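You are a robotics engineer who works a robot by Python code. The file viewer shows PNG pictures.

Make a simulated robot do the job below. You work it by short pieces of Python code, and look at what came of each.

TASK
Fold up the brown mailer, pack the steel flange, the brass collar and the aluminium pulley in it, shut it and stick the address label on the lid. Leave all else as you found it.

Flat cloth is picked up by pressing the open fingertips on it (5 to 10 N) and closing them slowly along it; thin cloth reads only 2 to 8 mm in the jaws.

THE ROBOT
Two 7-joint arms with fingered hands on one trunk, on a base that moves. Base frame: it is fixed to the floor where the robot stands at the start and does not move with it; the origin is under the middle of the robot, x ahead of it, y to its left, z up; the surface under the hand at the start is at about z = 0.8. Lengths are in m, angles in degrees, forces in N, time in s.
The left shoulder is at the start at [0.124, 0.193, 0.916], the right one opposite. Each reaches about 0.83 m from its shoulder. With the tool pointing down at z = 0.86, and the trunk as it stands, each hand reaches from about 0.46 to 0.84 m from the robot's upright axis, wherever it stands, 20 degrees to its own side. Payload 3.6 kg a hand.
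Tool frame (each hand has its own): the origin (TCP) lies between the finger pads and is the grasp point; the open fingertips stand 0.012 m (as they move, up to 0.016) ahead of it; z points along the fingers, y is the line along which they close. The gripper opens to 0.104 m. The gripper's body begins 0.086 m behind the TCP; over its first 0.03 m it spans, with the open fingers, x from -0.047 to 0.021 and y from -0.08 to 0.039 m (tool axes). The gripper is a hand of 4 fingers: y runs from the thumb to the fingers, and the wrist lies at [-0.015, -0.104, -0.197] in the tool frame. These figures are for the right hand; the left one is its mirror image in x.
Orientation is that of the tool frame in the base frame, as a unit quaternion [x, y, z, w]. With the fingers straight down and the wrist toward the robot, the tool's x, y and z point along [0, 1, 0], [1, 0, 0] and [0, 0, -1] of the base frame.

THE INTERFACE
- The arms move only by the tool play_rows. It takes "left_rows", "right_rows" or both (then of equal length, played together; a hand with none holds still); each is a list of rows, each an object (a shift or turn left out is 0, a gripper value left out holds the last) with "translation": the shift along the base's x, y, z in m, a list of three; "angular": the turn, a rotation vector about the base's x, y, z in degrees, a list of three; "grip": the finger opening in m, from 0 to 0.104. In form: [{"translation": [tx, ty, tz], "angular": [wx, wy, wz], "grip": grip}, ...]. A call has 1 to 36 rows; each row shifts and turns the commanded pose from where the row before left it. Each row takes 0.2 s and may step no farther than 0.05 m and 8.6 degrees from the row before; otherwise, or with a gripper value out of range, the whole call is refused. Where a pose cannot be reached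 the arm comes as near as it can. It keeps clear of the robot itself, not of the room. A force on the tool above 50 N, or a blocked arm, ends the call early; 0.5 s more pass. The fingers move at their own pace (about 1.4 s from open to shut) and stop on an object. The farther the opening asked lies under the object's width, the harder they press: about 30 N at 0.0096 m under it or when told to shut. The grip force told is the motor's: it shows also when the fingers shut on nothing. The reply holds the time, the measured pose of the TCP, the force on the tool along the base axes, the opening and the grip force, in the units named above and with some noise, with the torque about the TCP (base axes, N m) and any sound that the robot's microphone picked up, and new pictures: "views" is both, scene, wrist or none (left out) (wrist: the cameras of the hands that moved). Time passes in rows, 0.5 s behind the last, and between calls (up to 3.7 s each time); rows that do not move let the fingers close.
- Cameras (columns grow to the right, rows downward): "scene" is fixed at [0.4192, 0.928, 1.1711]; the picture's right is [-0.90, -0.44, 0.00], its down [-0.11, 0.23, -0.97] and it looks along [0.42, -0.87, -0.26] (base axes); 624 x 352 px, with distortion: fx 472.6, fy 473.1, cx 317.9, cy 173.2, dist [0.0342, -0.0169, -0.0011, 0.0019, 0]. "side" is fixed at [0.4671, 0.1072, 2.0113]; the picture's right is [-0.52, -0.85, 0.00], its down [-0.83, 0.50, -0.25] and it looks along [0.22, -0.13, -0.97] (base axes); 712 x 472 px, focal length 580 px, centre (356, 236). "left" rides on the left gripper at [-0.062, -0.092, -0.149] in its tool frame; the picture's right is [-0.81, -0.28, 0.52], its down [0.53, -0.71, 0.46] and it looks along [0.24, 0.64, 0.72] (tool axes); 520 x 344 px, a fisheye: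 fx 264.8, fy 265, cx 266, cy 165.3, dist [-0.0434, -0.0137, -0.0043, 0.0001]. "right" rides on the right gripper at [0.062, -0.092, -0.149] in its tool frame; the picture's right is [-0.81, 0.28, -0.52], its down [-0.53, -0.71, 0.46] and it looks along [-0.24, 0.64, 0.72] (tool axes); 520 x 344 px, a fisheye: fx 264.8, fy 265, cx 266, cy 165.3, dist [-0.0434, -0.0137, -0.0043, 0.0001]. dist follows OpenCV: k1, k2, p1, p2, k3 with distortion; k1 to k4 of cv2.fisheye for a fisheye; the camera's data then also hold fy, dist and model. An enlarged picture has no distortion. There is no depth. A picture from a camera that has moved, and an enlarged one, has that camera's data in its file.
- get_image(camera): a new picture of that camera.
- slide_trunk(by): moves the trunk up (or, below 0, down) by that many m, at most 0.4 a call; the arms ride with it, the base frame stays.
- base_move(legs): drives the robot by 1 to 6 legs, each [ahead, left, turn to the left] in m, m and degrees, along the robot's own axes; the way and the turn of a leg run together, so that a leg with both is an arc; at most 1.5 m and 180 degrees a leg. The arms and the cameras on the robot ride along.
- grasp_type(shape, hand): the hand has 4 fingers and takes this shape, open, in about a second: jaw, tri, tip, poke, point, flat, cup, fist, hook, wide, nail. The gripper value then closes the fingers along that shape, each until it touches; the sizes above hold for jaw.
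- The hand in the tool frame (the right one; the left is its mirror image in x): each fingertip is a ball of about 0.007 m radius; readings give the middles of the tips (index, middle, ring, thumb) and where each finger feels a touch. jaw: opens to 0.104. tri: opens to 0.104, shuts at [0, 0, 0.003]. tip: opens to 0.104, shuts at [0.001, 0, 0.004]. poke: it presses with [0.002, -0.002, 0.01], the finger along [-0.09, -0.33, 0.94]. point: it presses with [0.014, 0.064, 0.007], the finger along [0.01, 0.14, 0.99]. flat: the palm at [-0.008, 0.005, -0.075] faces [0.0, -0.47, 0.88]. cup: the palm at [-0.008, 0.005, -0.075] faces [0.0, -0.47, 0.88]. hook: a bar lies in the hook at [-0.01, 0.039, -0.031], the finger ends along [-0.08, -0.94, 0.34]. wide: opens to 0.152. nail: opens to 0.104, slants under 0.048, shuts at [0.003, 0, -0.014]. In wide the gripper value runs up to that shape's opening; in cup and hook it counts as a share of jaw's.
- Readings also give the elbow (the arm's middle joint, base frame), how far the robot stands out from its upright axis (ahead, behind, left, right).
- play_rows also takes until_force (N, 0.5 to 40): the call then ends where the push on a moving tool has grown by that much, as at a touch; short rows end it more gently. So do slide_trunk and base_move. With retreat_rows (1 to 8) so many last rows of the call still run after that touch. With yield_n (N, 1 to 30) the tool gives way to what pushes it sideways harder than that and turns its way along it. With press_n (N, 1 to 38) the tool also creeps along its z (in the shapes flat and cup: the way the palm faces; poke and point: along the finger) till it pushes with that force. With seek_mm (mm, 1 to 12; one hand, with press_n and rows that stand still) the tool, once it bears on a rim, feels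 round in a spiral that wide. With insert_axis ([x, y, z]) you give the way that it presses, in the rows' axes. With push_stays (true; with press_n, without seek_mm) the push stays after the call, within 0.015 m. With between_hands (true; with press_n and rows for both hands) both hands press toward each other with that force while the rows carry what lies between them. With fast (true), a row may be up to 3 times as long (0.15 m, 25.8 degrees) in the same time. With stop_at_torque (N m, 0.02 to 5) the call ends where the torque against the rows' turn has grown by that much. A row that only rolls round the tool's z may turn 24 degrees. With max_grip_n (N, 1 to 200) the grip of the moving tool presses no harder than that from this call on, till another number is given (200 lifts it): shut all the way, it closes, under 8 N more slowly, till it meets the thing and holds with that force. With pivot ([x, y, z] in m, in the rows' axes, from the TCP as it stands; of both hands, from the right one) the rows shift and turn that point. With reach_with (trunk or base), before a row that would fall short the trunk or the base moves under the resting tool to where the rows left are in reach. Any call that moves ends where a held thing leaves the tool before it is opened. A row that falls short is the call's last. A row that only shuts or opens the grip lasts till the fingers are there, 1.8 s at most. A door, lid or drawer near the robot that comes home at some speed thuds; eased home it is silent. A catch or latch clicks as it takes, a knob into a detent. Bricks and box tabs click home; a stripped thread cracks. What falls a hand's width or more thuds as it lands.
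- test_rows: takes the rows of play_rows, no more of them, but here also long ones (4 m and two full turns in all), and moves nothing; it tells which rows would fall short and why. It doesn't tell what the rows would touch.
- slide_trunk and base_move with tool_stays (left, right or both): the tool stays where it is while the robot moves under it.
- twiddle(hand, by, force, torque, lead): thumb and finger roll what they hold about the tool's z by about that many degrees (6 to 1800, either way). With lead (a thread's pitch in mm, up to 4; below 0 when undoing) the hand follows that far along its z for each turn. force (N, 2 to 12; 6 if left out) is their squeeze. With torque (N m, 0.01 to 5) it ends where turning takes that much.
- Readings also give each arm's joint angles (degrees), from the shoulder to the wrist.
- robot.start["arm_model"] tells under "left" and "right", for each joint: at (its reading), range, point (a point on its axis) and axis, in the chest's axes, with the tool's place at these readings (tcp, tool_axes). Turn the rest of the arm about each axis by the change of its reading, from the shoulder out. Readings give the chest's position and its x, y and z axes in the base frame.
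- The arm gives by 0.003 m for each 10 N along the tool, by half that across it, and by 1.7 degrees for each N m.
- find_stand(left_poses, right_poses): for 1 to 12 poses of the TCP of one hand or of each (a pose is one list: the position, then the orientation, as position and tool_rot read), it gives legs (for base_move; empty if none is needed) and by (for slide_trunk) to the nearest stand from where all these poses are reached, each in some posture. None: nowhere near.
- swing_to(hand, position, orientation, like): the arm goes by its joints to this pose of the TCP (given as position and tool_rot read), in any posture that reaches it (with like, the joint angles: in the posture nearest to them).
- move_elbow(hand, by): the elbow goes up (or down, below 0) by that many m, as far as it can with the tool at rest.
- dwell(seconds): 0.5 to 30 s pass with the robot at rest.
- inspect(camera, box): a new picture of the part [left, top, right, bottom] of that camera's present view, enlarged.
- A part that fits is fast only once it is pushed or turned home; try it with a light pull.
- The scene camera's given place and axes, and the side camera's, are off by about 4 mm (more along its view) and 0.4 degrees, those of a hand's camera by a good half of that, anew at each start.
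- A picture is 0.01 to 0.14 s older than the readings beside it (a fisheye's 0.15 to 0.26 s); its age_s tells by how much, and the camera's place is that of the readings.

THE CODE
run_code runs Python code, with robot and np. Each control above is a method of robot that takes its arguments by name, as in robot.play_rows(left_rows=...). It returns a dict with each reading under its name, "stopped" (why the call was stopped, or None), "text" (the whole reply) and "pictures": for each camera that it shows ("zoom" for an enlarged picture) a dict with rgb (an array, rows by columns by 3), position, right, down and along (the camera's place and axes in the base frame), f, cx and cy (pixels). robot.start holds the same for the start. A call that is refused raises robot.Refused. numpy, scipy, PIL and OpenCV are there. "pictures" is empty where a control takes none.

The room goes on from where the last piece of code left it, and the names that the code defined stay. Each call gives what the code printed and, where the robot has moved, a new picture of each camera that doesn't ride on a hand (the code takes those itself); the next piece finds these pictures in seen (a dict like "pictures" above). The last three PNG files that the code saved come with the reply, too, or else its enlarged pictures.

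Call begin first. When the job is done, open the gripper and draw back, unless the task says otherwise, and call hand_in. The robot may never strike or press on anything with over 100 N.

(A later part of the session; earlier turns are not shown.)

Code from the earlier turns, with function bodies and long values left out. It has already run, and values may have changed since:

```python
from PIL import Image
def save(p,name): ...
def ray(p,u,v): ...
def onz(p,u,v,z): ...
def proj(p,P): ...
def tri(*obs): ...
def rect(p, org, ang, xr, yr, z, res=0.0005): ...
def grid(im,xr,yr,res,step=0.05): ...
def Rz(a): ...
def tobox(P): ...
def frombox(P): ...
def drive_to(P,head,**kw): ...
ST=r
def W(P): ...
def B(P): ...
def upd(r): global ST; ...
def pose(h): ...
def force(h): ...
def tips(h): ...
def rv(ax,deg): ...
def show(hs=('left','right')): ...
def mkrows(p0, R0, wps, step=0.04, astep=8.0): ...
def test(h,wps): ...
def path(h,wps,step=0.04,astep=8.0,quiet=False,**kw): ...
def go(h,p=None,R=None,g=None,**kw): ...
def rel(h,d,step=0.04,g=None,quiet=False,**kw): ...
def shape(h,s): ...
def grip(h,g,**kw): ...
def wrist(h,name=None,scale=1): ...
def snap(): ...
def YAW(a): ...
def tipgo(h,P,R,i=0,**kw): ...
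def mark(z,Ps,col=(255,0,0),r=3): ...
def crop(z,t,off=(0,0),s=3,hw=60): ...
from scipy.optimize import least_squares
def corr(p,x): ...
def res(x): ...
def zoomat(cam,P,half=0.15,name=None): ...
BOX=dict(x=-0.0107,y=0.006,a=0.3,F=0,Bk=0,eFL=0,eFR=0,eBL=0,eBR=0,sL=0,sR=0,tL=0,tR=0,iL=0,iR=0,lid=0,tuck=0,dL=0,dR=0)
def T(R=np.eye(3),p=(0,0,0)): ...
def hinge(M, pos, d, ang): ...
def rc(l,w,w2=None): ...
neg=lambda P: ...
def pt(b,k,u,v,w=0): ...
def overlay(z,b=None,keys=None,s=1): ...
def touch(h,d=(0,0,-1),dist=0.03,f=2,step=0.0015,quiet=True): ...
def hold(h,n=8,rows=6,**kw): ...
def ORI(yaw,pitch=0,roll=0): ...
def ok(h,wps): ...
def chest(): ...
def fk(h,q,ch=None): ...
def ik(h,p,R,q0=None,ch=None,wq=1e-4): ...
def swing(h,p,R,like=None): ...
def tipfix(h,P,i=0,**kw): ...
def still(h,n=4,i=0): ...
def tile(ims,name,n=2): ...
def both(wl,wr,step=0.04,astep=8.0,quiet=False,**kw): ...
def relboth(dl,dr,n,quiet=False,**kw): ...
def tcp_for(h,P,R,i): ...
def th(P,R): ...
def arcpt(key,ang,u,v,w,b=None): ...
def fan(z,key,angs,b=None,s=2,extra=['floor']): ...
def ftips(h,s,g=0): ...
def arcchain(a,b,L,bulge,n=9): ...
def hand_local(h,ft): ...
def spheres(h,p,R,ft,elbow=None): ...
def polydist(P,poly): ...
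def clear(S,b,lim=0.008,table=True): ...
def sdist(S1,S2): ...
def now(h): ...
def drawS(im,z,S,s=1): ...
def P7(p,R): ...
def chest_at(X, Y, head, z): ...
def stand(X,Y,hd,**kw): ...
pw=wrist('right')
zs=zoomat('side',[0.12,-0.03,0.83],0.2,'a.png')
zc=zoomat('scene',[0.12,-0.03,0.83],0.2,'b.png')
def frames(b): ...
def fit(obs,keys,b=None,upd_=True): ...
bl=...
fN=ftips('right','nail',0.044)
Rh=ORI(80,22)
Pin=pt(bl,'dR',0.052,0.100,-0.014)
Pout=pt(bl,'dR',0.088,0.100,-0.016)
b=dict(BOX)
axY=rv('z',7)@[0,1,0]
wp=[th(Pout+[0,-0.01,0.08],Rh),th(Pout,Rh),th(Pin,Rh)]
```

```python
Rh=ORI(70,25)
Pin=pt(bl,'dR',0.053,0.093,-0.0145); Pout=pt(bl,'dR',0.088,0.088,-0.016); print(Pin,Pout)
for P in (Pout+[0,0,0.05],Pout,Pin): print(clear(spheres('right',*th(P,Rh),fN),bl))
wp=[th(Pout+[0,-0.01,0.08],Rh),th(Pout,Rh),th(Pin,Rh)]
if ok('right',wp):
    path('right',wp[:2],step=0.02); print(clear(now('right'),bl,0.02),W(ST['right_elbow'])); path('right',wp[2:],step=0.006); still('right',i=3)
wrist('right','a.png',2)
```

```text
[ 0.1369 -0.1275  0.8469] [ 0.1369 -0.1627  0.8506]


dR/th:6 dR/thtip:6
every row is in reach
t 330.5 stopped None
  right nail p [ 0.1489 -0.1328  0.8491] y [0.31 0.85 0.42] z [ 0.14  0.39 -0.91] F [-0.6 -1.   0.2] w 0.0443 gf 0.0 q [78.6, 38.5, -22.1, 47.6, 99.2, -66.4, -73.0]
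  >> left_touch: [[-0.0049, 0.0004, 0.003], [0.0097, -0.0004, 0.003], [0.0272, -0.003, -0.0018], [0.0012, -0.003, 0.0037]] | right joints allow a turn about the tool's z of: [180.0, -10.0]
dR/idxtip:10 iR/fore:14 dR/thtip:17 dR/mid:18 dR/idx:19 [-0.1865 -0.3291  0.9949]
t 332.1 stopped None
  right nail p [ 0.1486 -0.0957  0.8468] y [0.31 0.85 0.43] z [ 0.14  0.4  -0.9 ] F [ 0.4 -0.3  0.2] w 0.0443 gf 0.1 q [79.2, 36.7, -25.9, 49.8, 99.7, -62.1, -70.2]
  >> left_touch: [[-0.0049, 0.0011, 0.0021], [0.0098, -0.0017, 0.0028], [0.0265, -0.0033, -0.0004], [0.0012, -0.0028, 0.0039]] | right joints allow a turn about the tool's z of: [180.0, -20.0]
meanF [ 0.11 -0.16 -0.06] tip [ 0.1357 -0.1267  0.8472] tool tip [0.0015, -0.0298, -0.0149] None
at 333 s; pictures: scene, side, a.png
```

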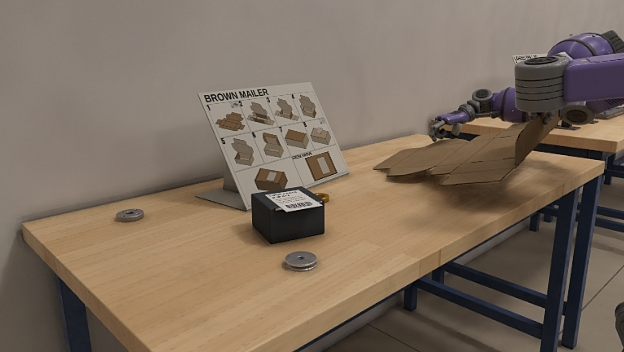

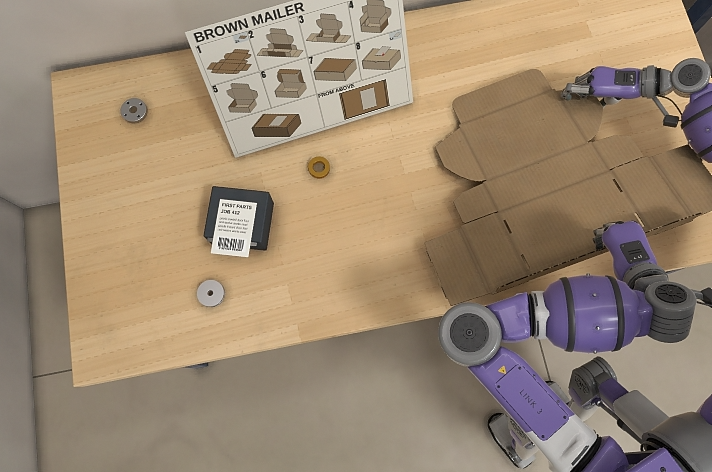

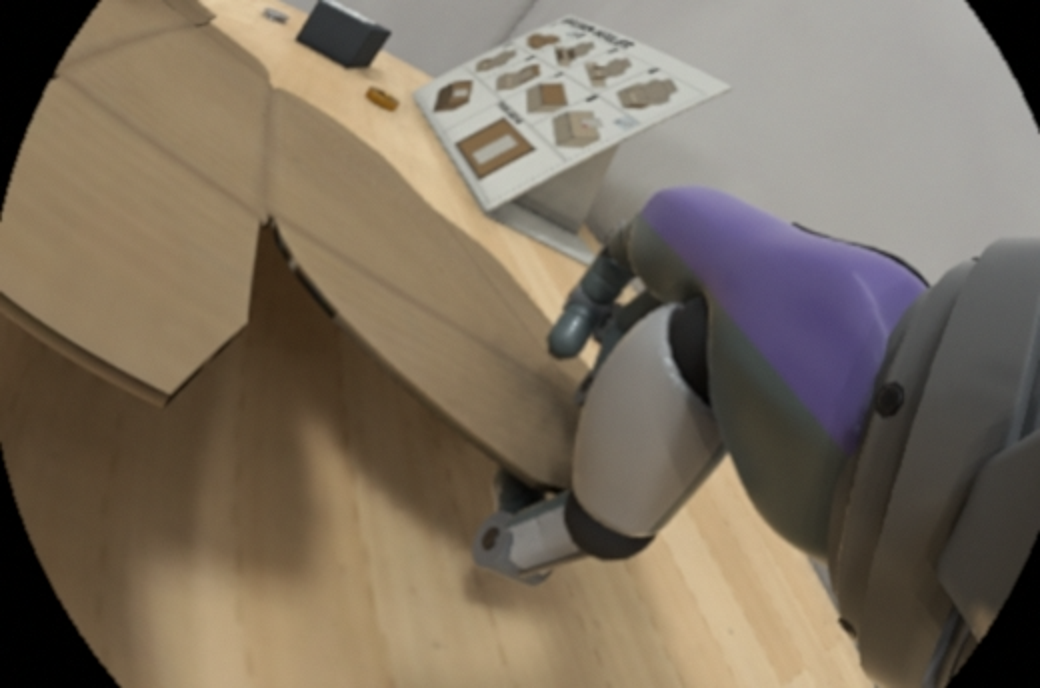

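```python
b=dict(BOX); b.update(x=-0.130,y=0.005,a=6.5,Bk=9,lid=0)
print(pt(b,'dR',0.053,0.093),pt(b,'F',0.0565,0.034),pt(bl,'F',0.0565,0.034),pose('left')[0])
Pp=pt(b,'F',0.0565,0.034)+[0,0,0.002]
go('left',Pp,ORI(6.5),step=0.008,quiet=True); still('left'); still('right',i=3)
wrist('right','a.png',2)
z=zoomat('scene',[0.0,0,0.85],0.33); Image.fromarray(overlay(z,b,s=2)).save('b.png')
```

```text
[ 0.135  -0.1314  0.8282] [-0.2053 -0.0378  0.8579] [-0.1862 -0.027   0.9758] [-0.1951 -0.0241  0.9798]
meanF [ 0.3  -0.14  0.45] tip [-0.2    -0.0445  0.8561] tool tip [-0.0065, 0.0044, 0.0036] [[-0.0054, 0.0012, 0.0033], [0.0114, -0.0014, 0.0055], [0.0271, -0.0033, -0.0005], [0.0011, -0.0036, 0.0025]] 
meanF [ 0.06  0.22 -0.86] tip [ 0.1373 -0.1262  0.8473] tool tip [0.0002, -0.0288, -0.0146] [None, None, None, [0.0021, -0.027, -0.0204]]
at 339 s; pictures: scene, side, a.png, b.png
```

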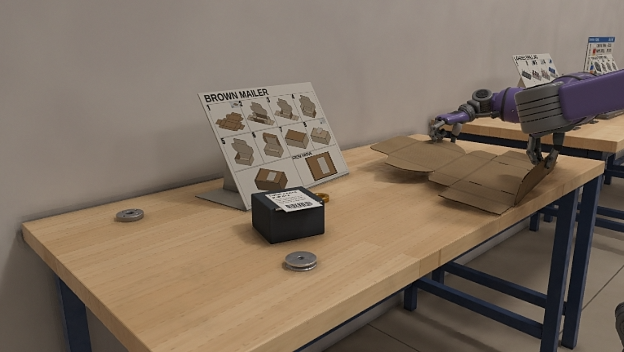

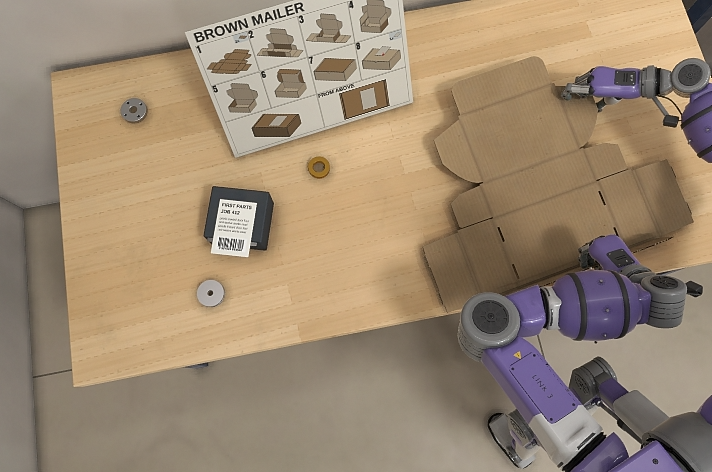

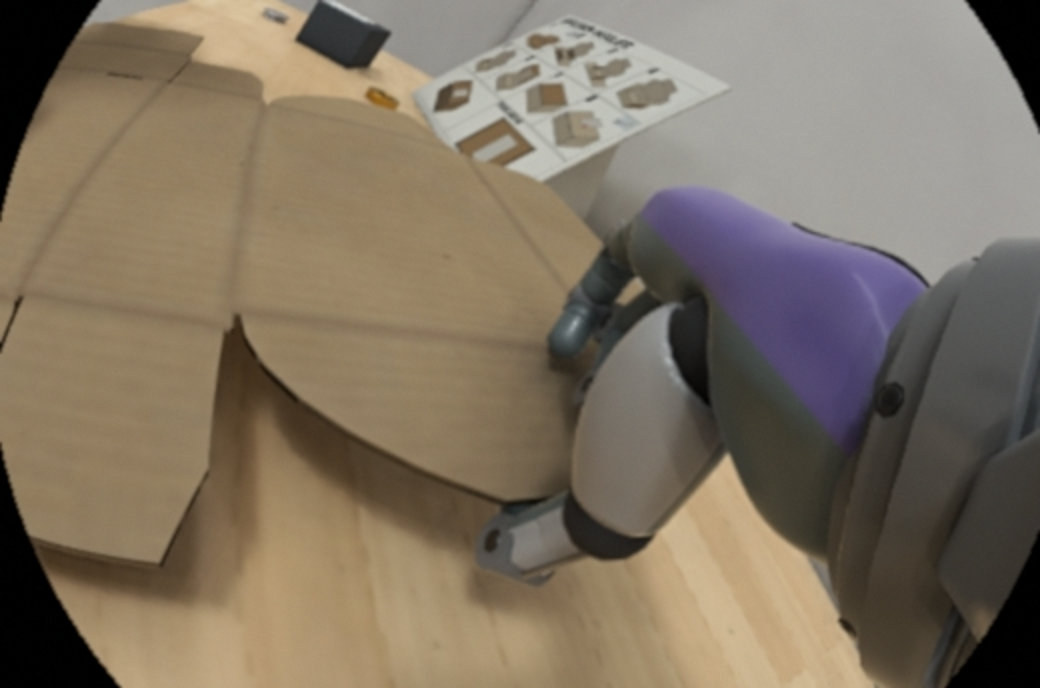

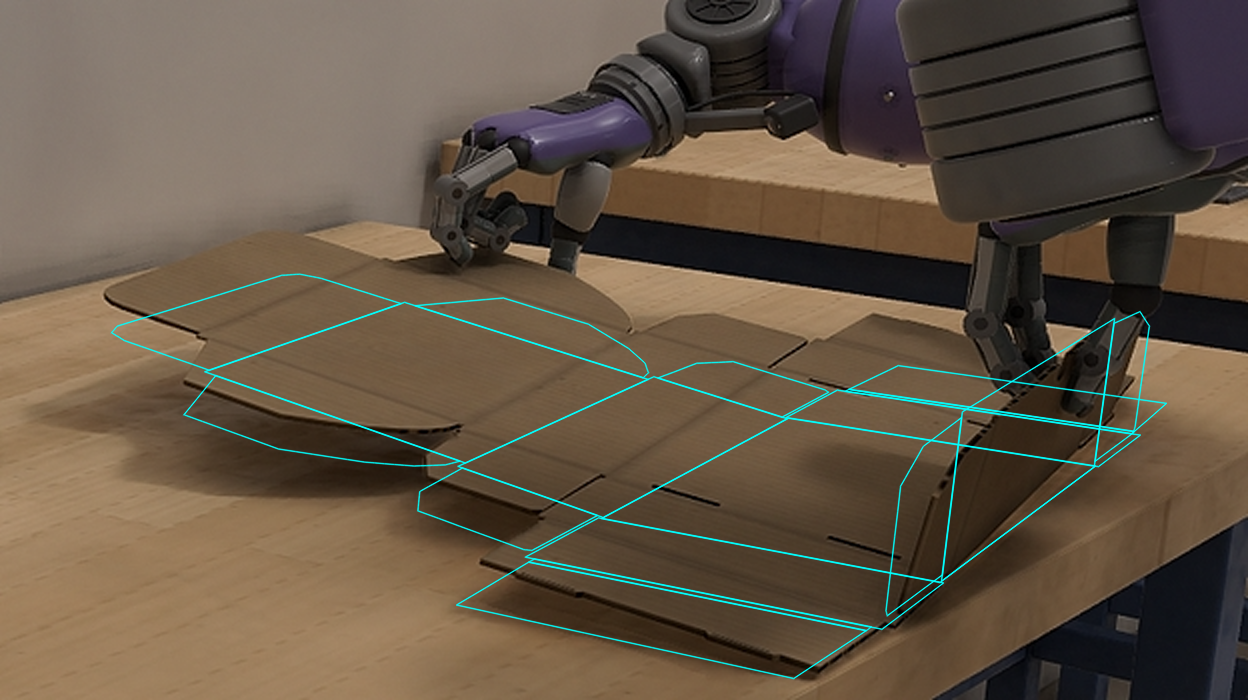

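```python
grip('left',0.04,max_grip_n=200)
rel('left',[0,0,0.06],step=0.02,quiet=True)
grip('left',0.06)
Ph=pt(b,'floor',0.025,-0.015); print(Ph)
wp=[([-0.16,0.0,0.93],ORI(-20)),([Ph[0],Ph[1],0.90],ORI(-65)),([Ph[0],Ph[1],0.85],None)]
if ok('left',wp):
    path('left',wp,quiet=True); touch('left',f=8,dist=0.045,step=0.003); hold('left',15); still('right',i=3)
pw=wrist('right','a.png',2)
zs=zoomat('side',[0.0,0,0.82],0.38); Image.fromarray(overlay(zs,b,s=2)).save('b.png')
```

```text
left w 0.0396 gf 0.1 [[-0.0056, 0.0259, 0.0041], [0.0109, 0.0269, 0.004], [0.0289, 0.0272, -0.0007], [0.0, -0.028, 0.0029]]
left w 0.0575 gf 0.0 [[-0.0061, 0.0363, 0.0043], [0.0109, 0.0364, 0.0042], [0.0278, 0.0375, -0.0007], [0.0003, -0.0369, 0.0035]]
[-0.1035 -0.0071  0.8014]
every row is in reach
t 349.8 stopped None
  left jaw p [-0.1013 -0.0071  0.8144] y [ 0.42 -0.91  0.01] z [ 0.01 -0.   -1.  ] F [-1.1  2.3 15.2] w 0.0601 gf 0.0 q [103.4, 18.5, -91.4, 90.8, 83.5, -47.2, -16.5]
  >> left_mean force: [-0.26, 1.4, 12.19] | left_still pressing with: 15 | left_touch: [[-0.0092, 0.0389, 0.0123], [0.0064, 0.0378, 0.0117], -, [-0.0041, -0.0421, 0.0111]] | right_mean force: [-0.03, -0.7, -1.83] | right_touch: [-, -, -, [0.0044, -0.0261, -0.0214]] | left joints allow a turn about the tool's z of: [90.0, -180.0]
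meanF [ 0.35 -0.42 -1.63] tip [ 0.1361 -0.1256  0.8474] tool tip [0.0004, -0.0296, -0.0154] [None, None, None, [0.0035, -0.027, -0.0199]]
at 351 s; pictures: scene, side, a.png, b.png
```

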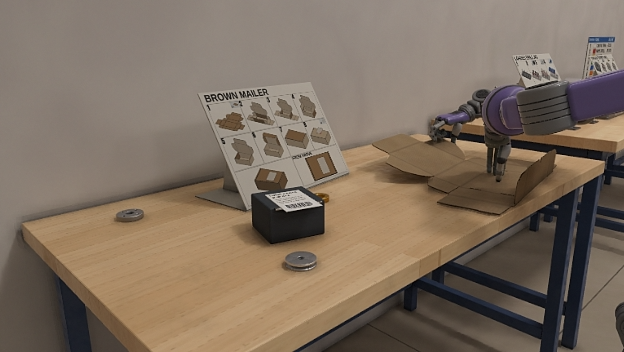

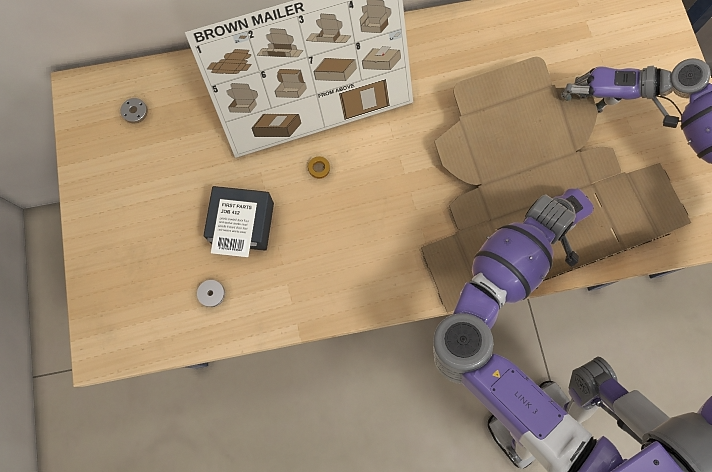

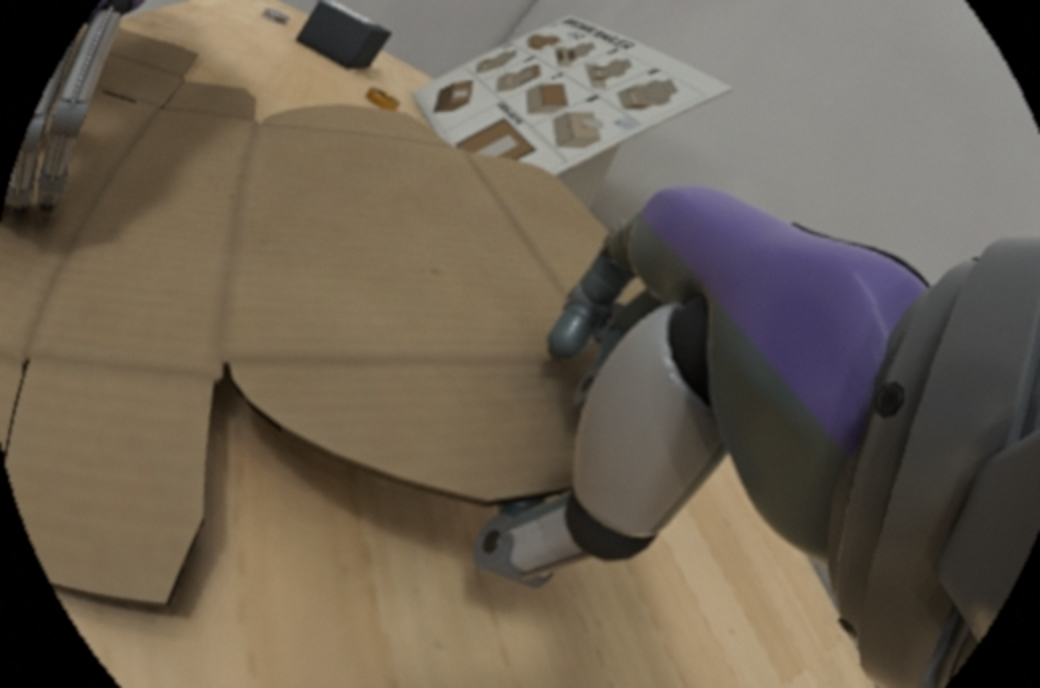

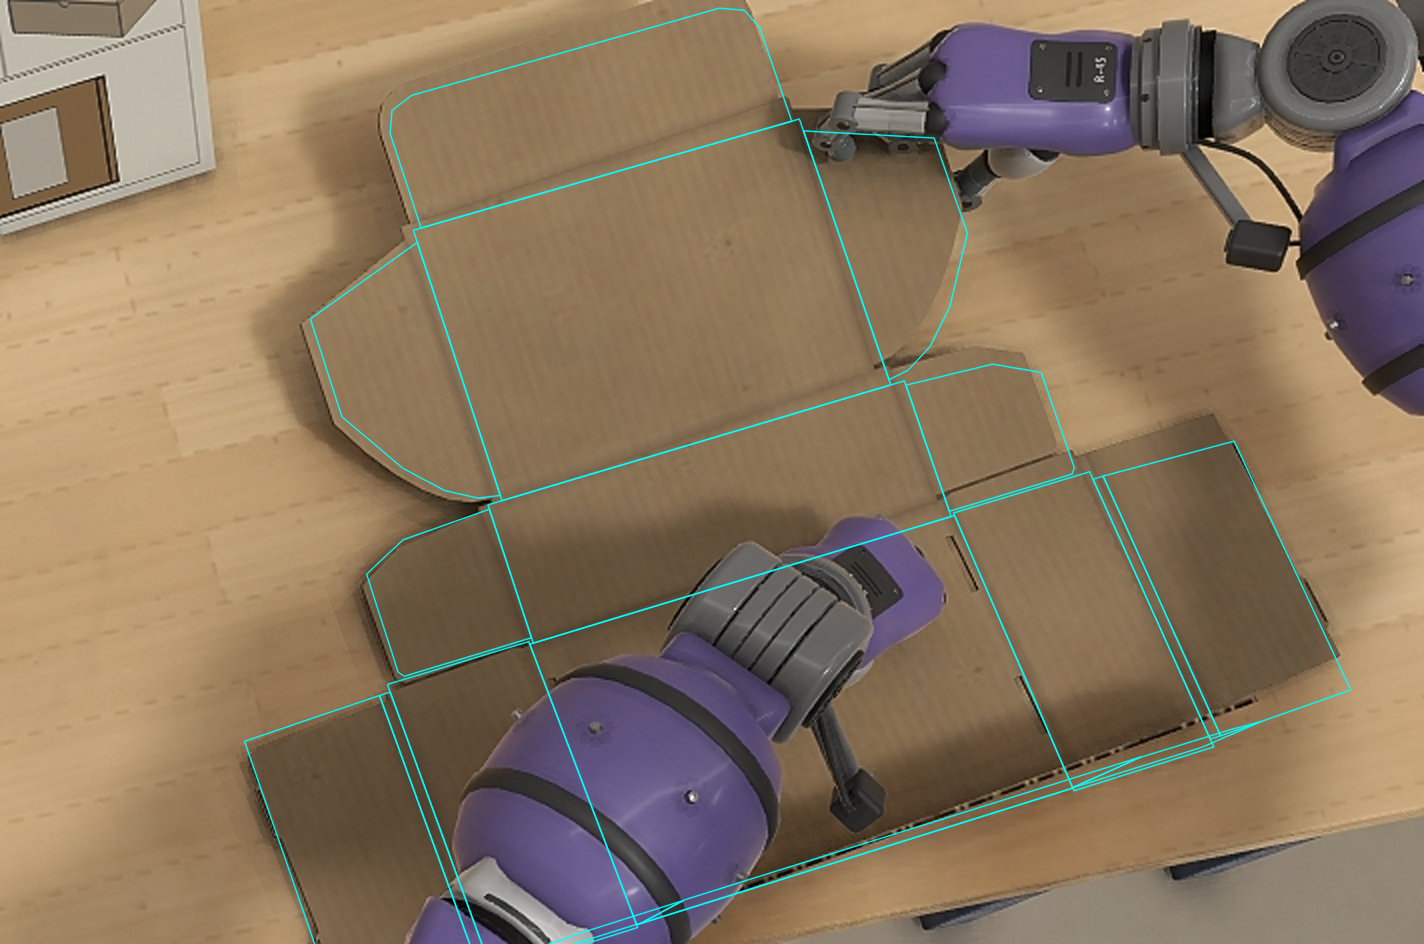

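```python
BOX.update(b)
fit([(zs,2,1213,414,'iR',0.0765,0.0735),(zs,2,1339,655,'iR',0.0765,-0.0735),(zs,2,241,752,'iL',0.0765,-0.0735),(zs,2,942,494,'floor',0.079,-0.1225),(zs,2,301,326,'dL',0.069,-0.124),(zs,2,403,228,'lid',0.155,0.1125),(zs,2,787,97,'lid',0.155,-0.1125),(zs,2,877,366,'lid',0,-0.1125)],['x','y','a','Bk','lid'])
def inpanel(P,k,b=None):
    M=frames(b or BOX)[k]; return M[:3,:3].T@(np.array(P)-M[:3,3])
print(inpanel(tips('right')[3],'dR'))
def swingabout(h,key,a0,a1,roll,n=None,quiet=True,**kw):
    # carry the thumb/TCP round the hinge of panel key, turning the hand by roll deg
    M=frames(BOX)[key]; o=M[:3,3]; ax=-M[:3,1]; p,R=pose(h); t=kw.pop('tip'); tl=R.T@(t-p); n=n or int(abs(a1-a0)/3)+1; wp=[]
    for s in np.linspace(0,1,n+1)[1:]:
        tt=o+rv(ax,(a1-a0)*s)@(t-o); RR=rv(ax,roll*s)@R; wp.append((tt-RR@tl,RR))
    return wp
wp=swingabout('right','Bk',BOX['Bk'],45,25,tip=tips('right')[3])
if ok('right',wp): path('right',wp,quiet=True); still('right',i=3); show(); BOX['Bk']=45
pw=wrist('right','a.png',2)
z=zoomat('scene',[0.0,0,0.92],0.33); Image.fromarray(overlay(z,s=2)).save('b.png'); print(W(ST['right_elbow']))
```

```text
{'x': -0.1244, 'y': 0.0051, 'a': 9.078, 'Bk': 14.0772, 'lid': 0.8593} [ 0.9 -1.1  1.5  0.4  1.6  1.6 -0.7  2.5 -1.5 -2.7 -1.6 -1.6 -0.5 -0.8  0.2  1.2]
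[0.0577 0.0861 0.005 ]
every row is in reach
meanF [ 1.13 -0.4  -2.13] tip [ 0.0915 -0.1338  0.9228] tool tip [0.0004, -0.0296, -0.0154] [None, None, None, [0.0042, -0.0267, -0.0195]] 
t 354.7 stopped None
  left jaw p [-0.1018 -0.0087  0.8147] y [ 0.42 -0.91 -0.  ] z [ 0.  0. -1.] F [ 1.  -0.4 15.8] w 0.0541 gf 0.9 q [103.5, 18.1, -91.5, 90.4, 83.6, -47.6, -16.3]
  right nail p [ 0.1022 -0.1028  0.9288] y [0.09 0.81 0.58] z [ 0.5   0.46 -0.73] F [ 0.6 -0.6 -2.3] w 0.0441 gf 0.0 q [55.7, 47.5, -12.1, 88.8, 101.3, -44.7, -72.5]
  >> left_mean force: [0.03, -1.24, 15.76] | left_still pressing with: 15 | left_touch: [[-0.0106, 0.0375, 0.0119], [0.0068, 0.0352, 0.0118], -, [-0.0029, -0.0351, 0.0106]] | right_mean force: [0.92, -0.77, -2.13] | right_touch: [-, -, -, [0.0042, -0.0267, -0.0195]] | right joints allow a turn about the tool's z of: [20.0, -150.0]
[-0.2516 -0.3962  0.959 ]
at 355 s; pictures: scene, side, a.png, b.png
```

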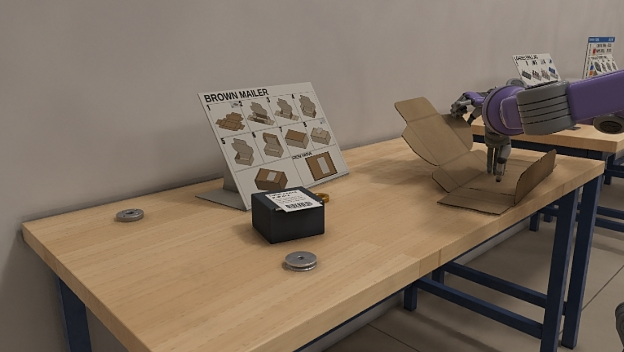

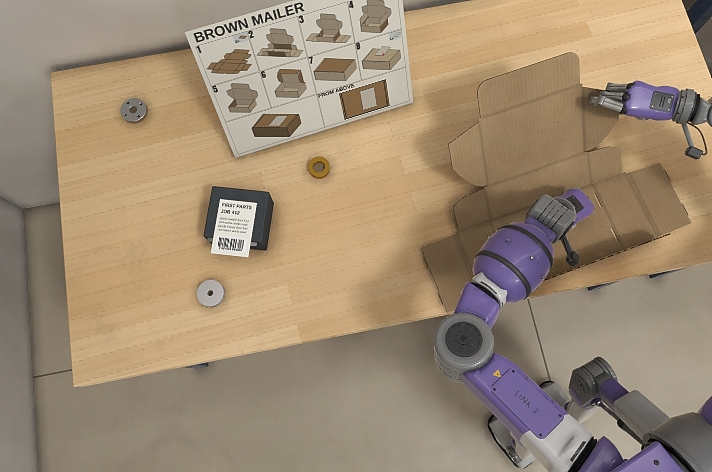

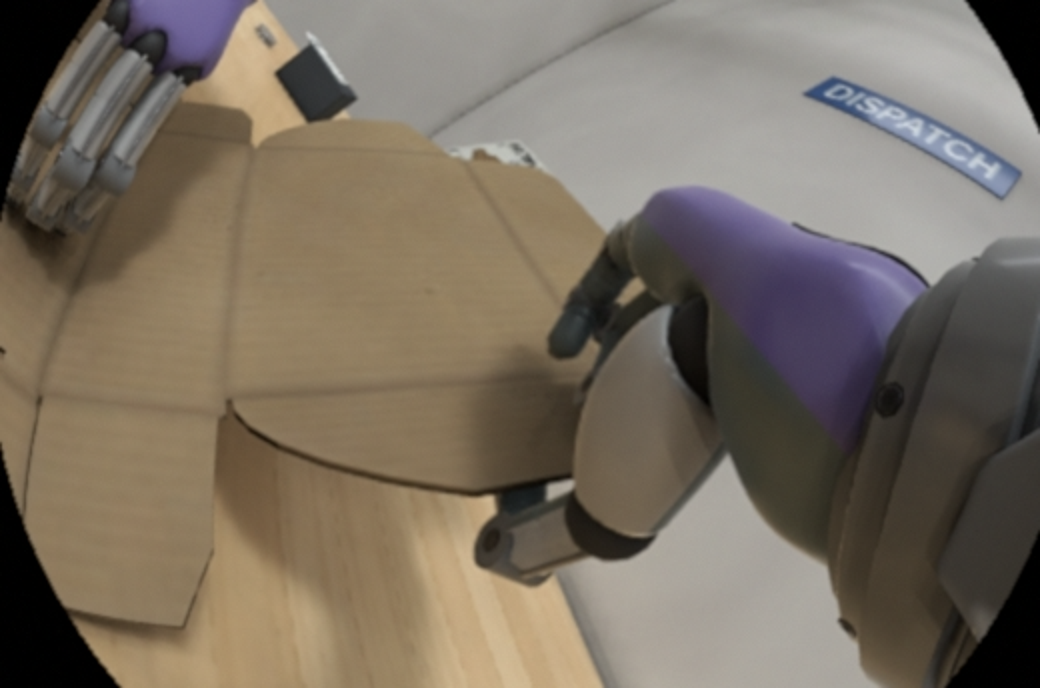

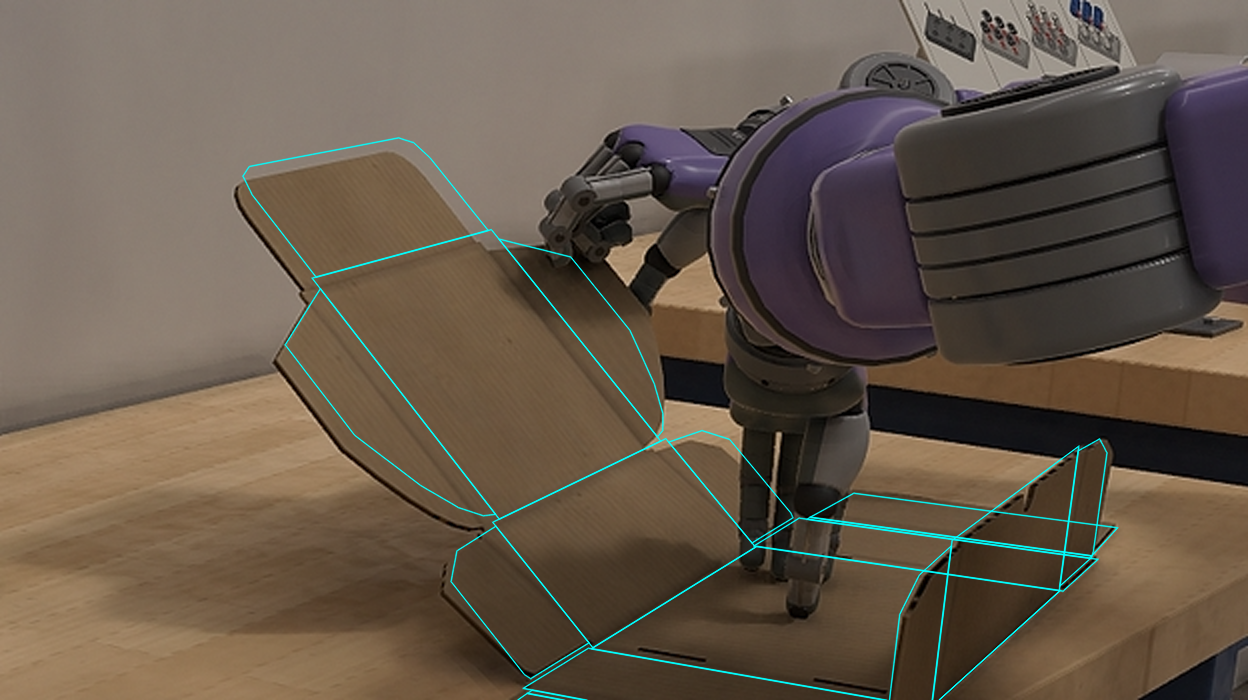

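```python
ey=frames(BOX)['floor'][:3,1]
rel('right',ey*0.007,step=0.002,quiet=True); still('right',i=3)
wp=swingabout('right','Bk',45,84,35,tip=tips('right')[3])
bb=dict(BOX); bb.update(Bk=80,lid=4,dR=22); print(clear(now('left'),bb,0.02)); print(sdist(now('left'),spheres('right',*wp[-1],fN)))
if ok('right',wp):
    path('right',wp[:7],quiet=True); still('right',i=3); print(W(ST['right_elbow']))
    path('right',wp[7:],quiet=True); still('right',i=3); BOX.update(Bk=78,lid=3,dR=22)
pw=wrist('right','a.png',2)
z=zoomat('scene',[-0.02,0,0.95],0.33); Image.fromarray(overlay(z,s=2)).save('b.png'); print(W(ST['right_elbow']))
```

```text
meanF [ 1.74 -1.78 -0.49] tip [ 0.0899 -0.1273  0.9195] tool tip [0.0014, -0.0304, -0.0142] [None, None, None, [0.006, -0.026, -0.0196]] 
floor/thtip:1 floor/idxtip:2 floor/midtip:2 table/thtip:4 table/idxtip:4 table/midtip:5 floor/ringtip:6 table/ringtip:9 floor/mid:12 floor/idx:12 floor/th:12 Bk/ring:14 table/mid:15 table/idx:15 table/th:15 Bk/ringtip:15 floor/ring:16 table/ring:19
('palm', 'idx', np.float64(0.103))
every row is in reach
meanF [ 1.57 -0.32 -1.6 ] tip [ 0.0447 -0.1338  0.9524] tool tip [0.0011, -0.0299, -0.0155] [None, None, None, [0.0051, -0.025, -0.0184]] 
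[-0.3106 -0.4202  0.9338]
meanF [ 1.48 -0.01 -0.42] tip [-0.0085 -0.1458  0.9636] tool tip [0.0011, -0.0313, -0.0149] [None, None, None, [0.0039, -0.0249, -0.018]] 
[-0.3843 -0.3955  0.8855]
at 363 s; pictures: scene, side, a.png, b.png
```

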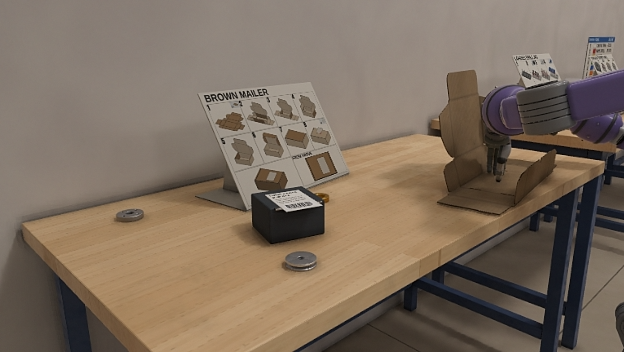

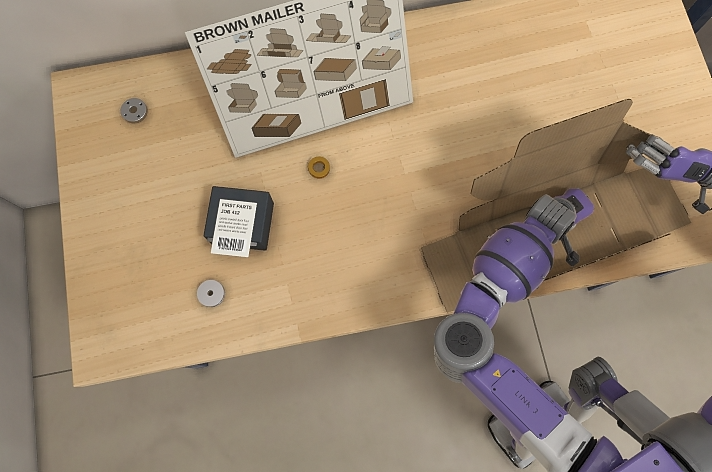

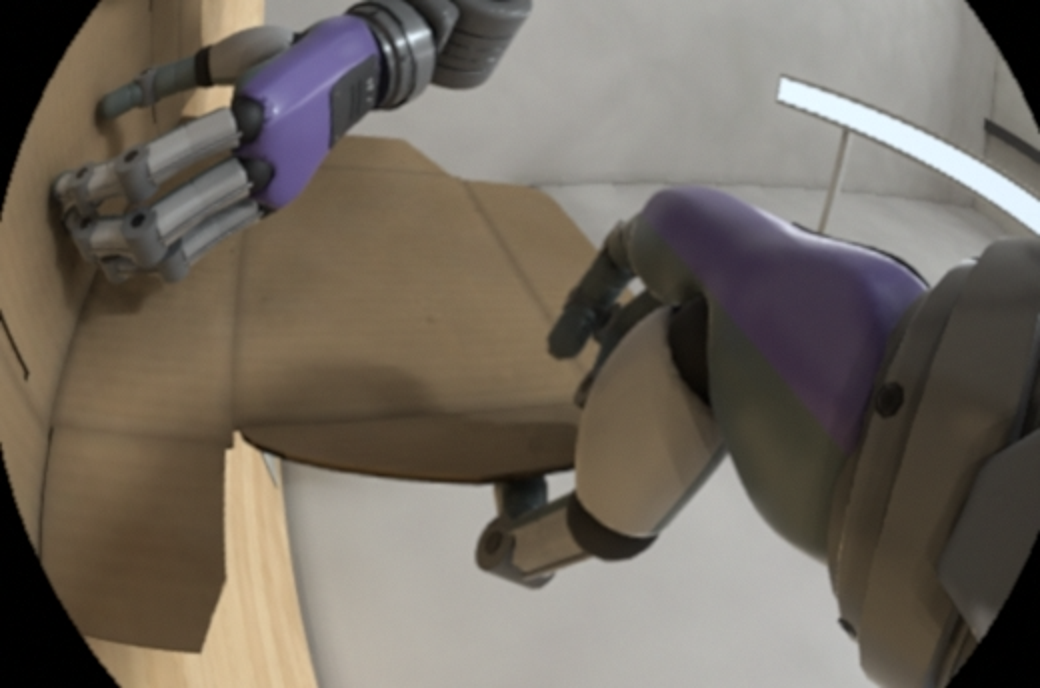

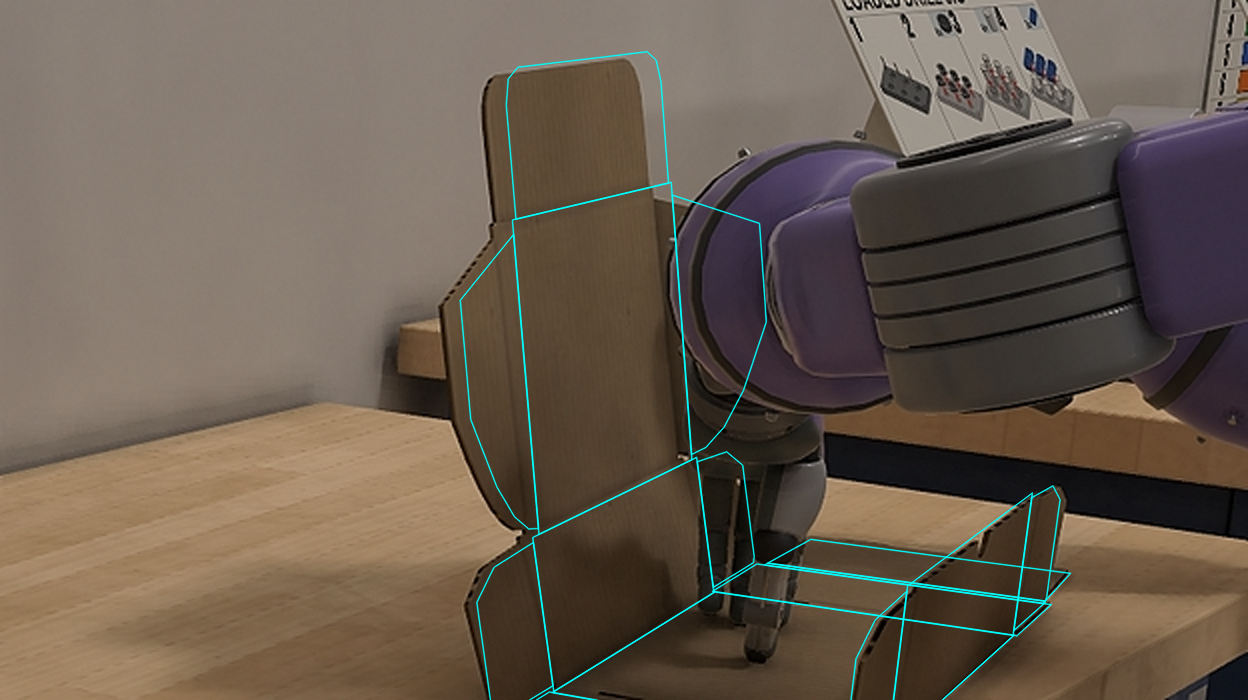

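```python
wp=swingabout('right','Bk',84,38,-42,tip=tips('right')[3])
path('right',wp,quiet=True); still('right',i=3)
z=zoomat('scene',[-0.0,0,0.92],0.33); BOX.update(Bk=40,lid=0,dR=10); Image.fromarray(overlay(z,s=2)).save('b.png')
pw=wrist('right','a.png',2)
```

```text
meanF [-0.04  0.14 -0.12] tip [ 0.1035 -0.125   0.9056] tool tip [0.0004, -0.03, -0.0151] None
at 368 s; pictures: scene, side, b.png, a.png
```

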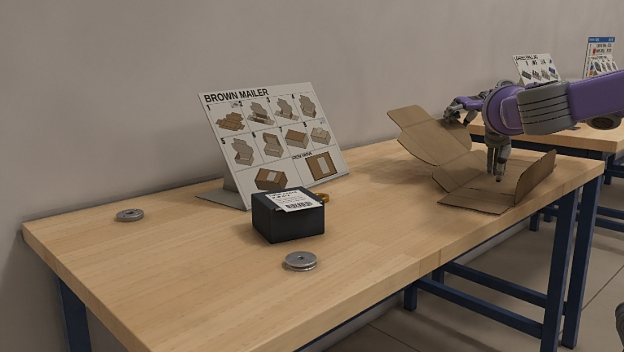

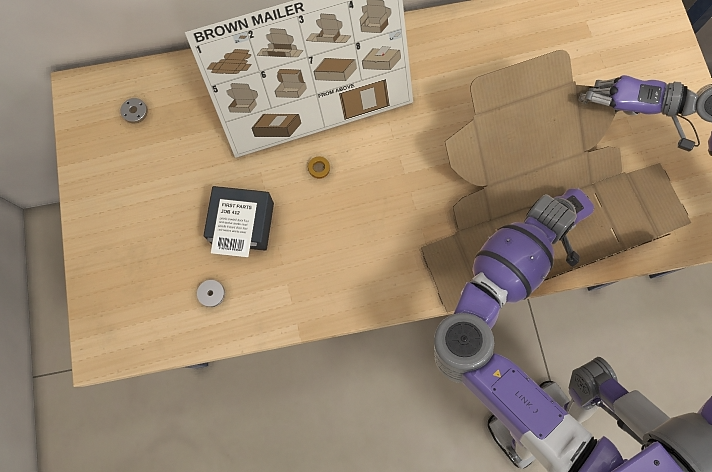

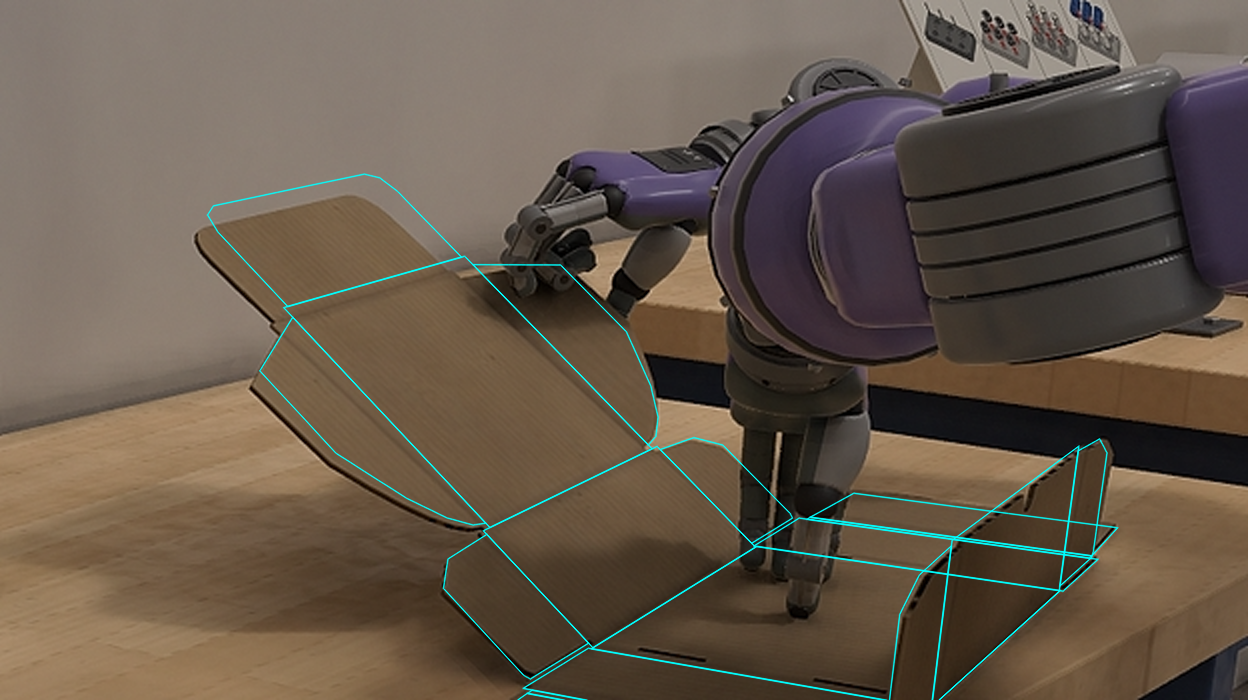

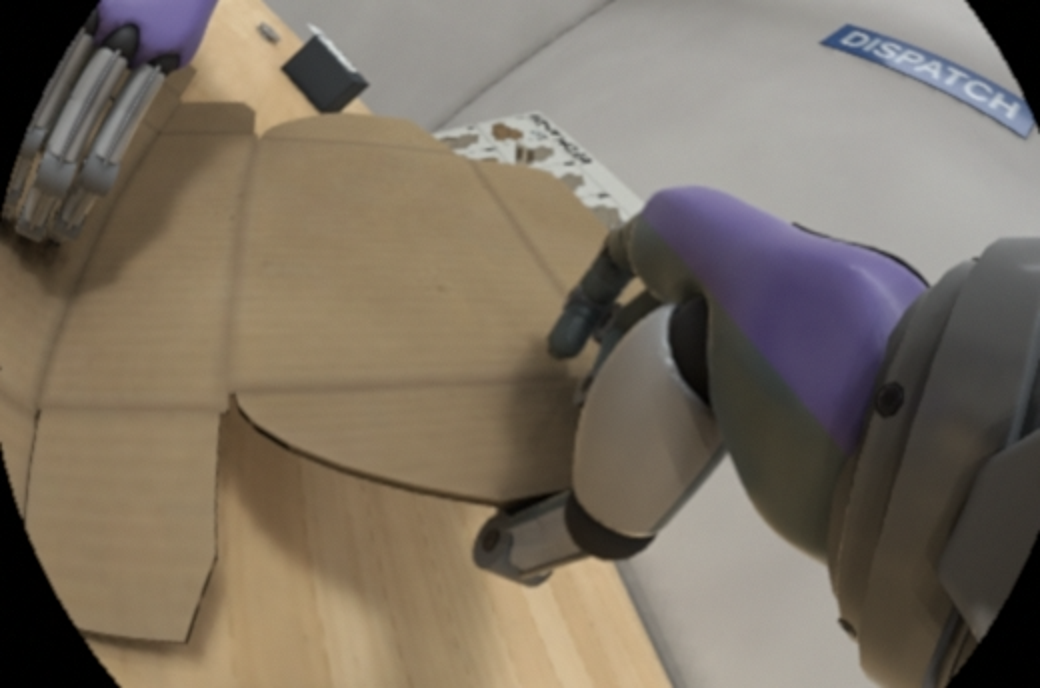

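```python
rel('right',-ey*0.04,step=0.01,quiet=True); rel('right',[-0.03,-0.02,0.12],quiet=True)
rel('left',[-0.01,0,0.13],quiet=True); go('left',[-0.17,0.3,0.97],ORI(-15),quiet=True)
go('right',[0.03,-0.2,1.1],ORI(20,5),quiet=True)
stand(-0.58,-0.065,9); show()
zs=zoomat('side',[0.0,0,0.85],0.38); zc=zoomat('scene',[0.0,0,0.9],0.3)
BOX.update(Bk=39,lid=-3,dR=15)
Image.fromarray(overlay(zs,s=2)).save('a.png'); Image.fromarray(overlay(zc,s=2)).save('b.png')
```

```text
stand [-0.583  -0.0645] 9.3 None
t 377.1 stopped None
  left jaw p [-0.1119  0.22    0.9703] y [ 0.9  -0.44 -0.01] z [-0.01  0.   -1.  ] F [-0.3  0.4  1. ] w 0.0592 gf 0.1 q [115.5, 67.5, -79.2, 115.4, 82.8, -60.8, 14.3]
  right nail p [-0.01   -0.3094  1.1012] y [0.98 0.15 0.09] z [ 0.09  0.01 -1.  ] F [ 1.3  0.9 -0.5] w 0.0444 gf 0.0 q [95.7, 65.1, -29.3, 109.8, 66.9, -94.4, 30.3]
at 377 s; pictures: scene, side, a.png, b.png
```

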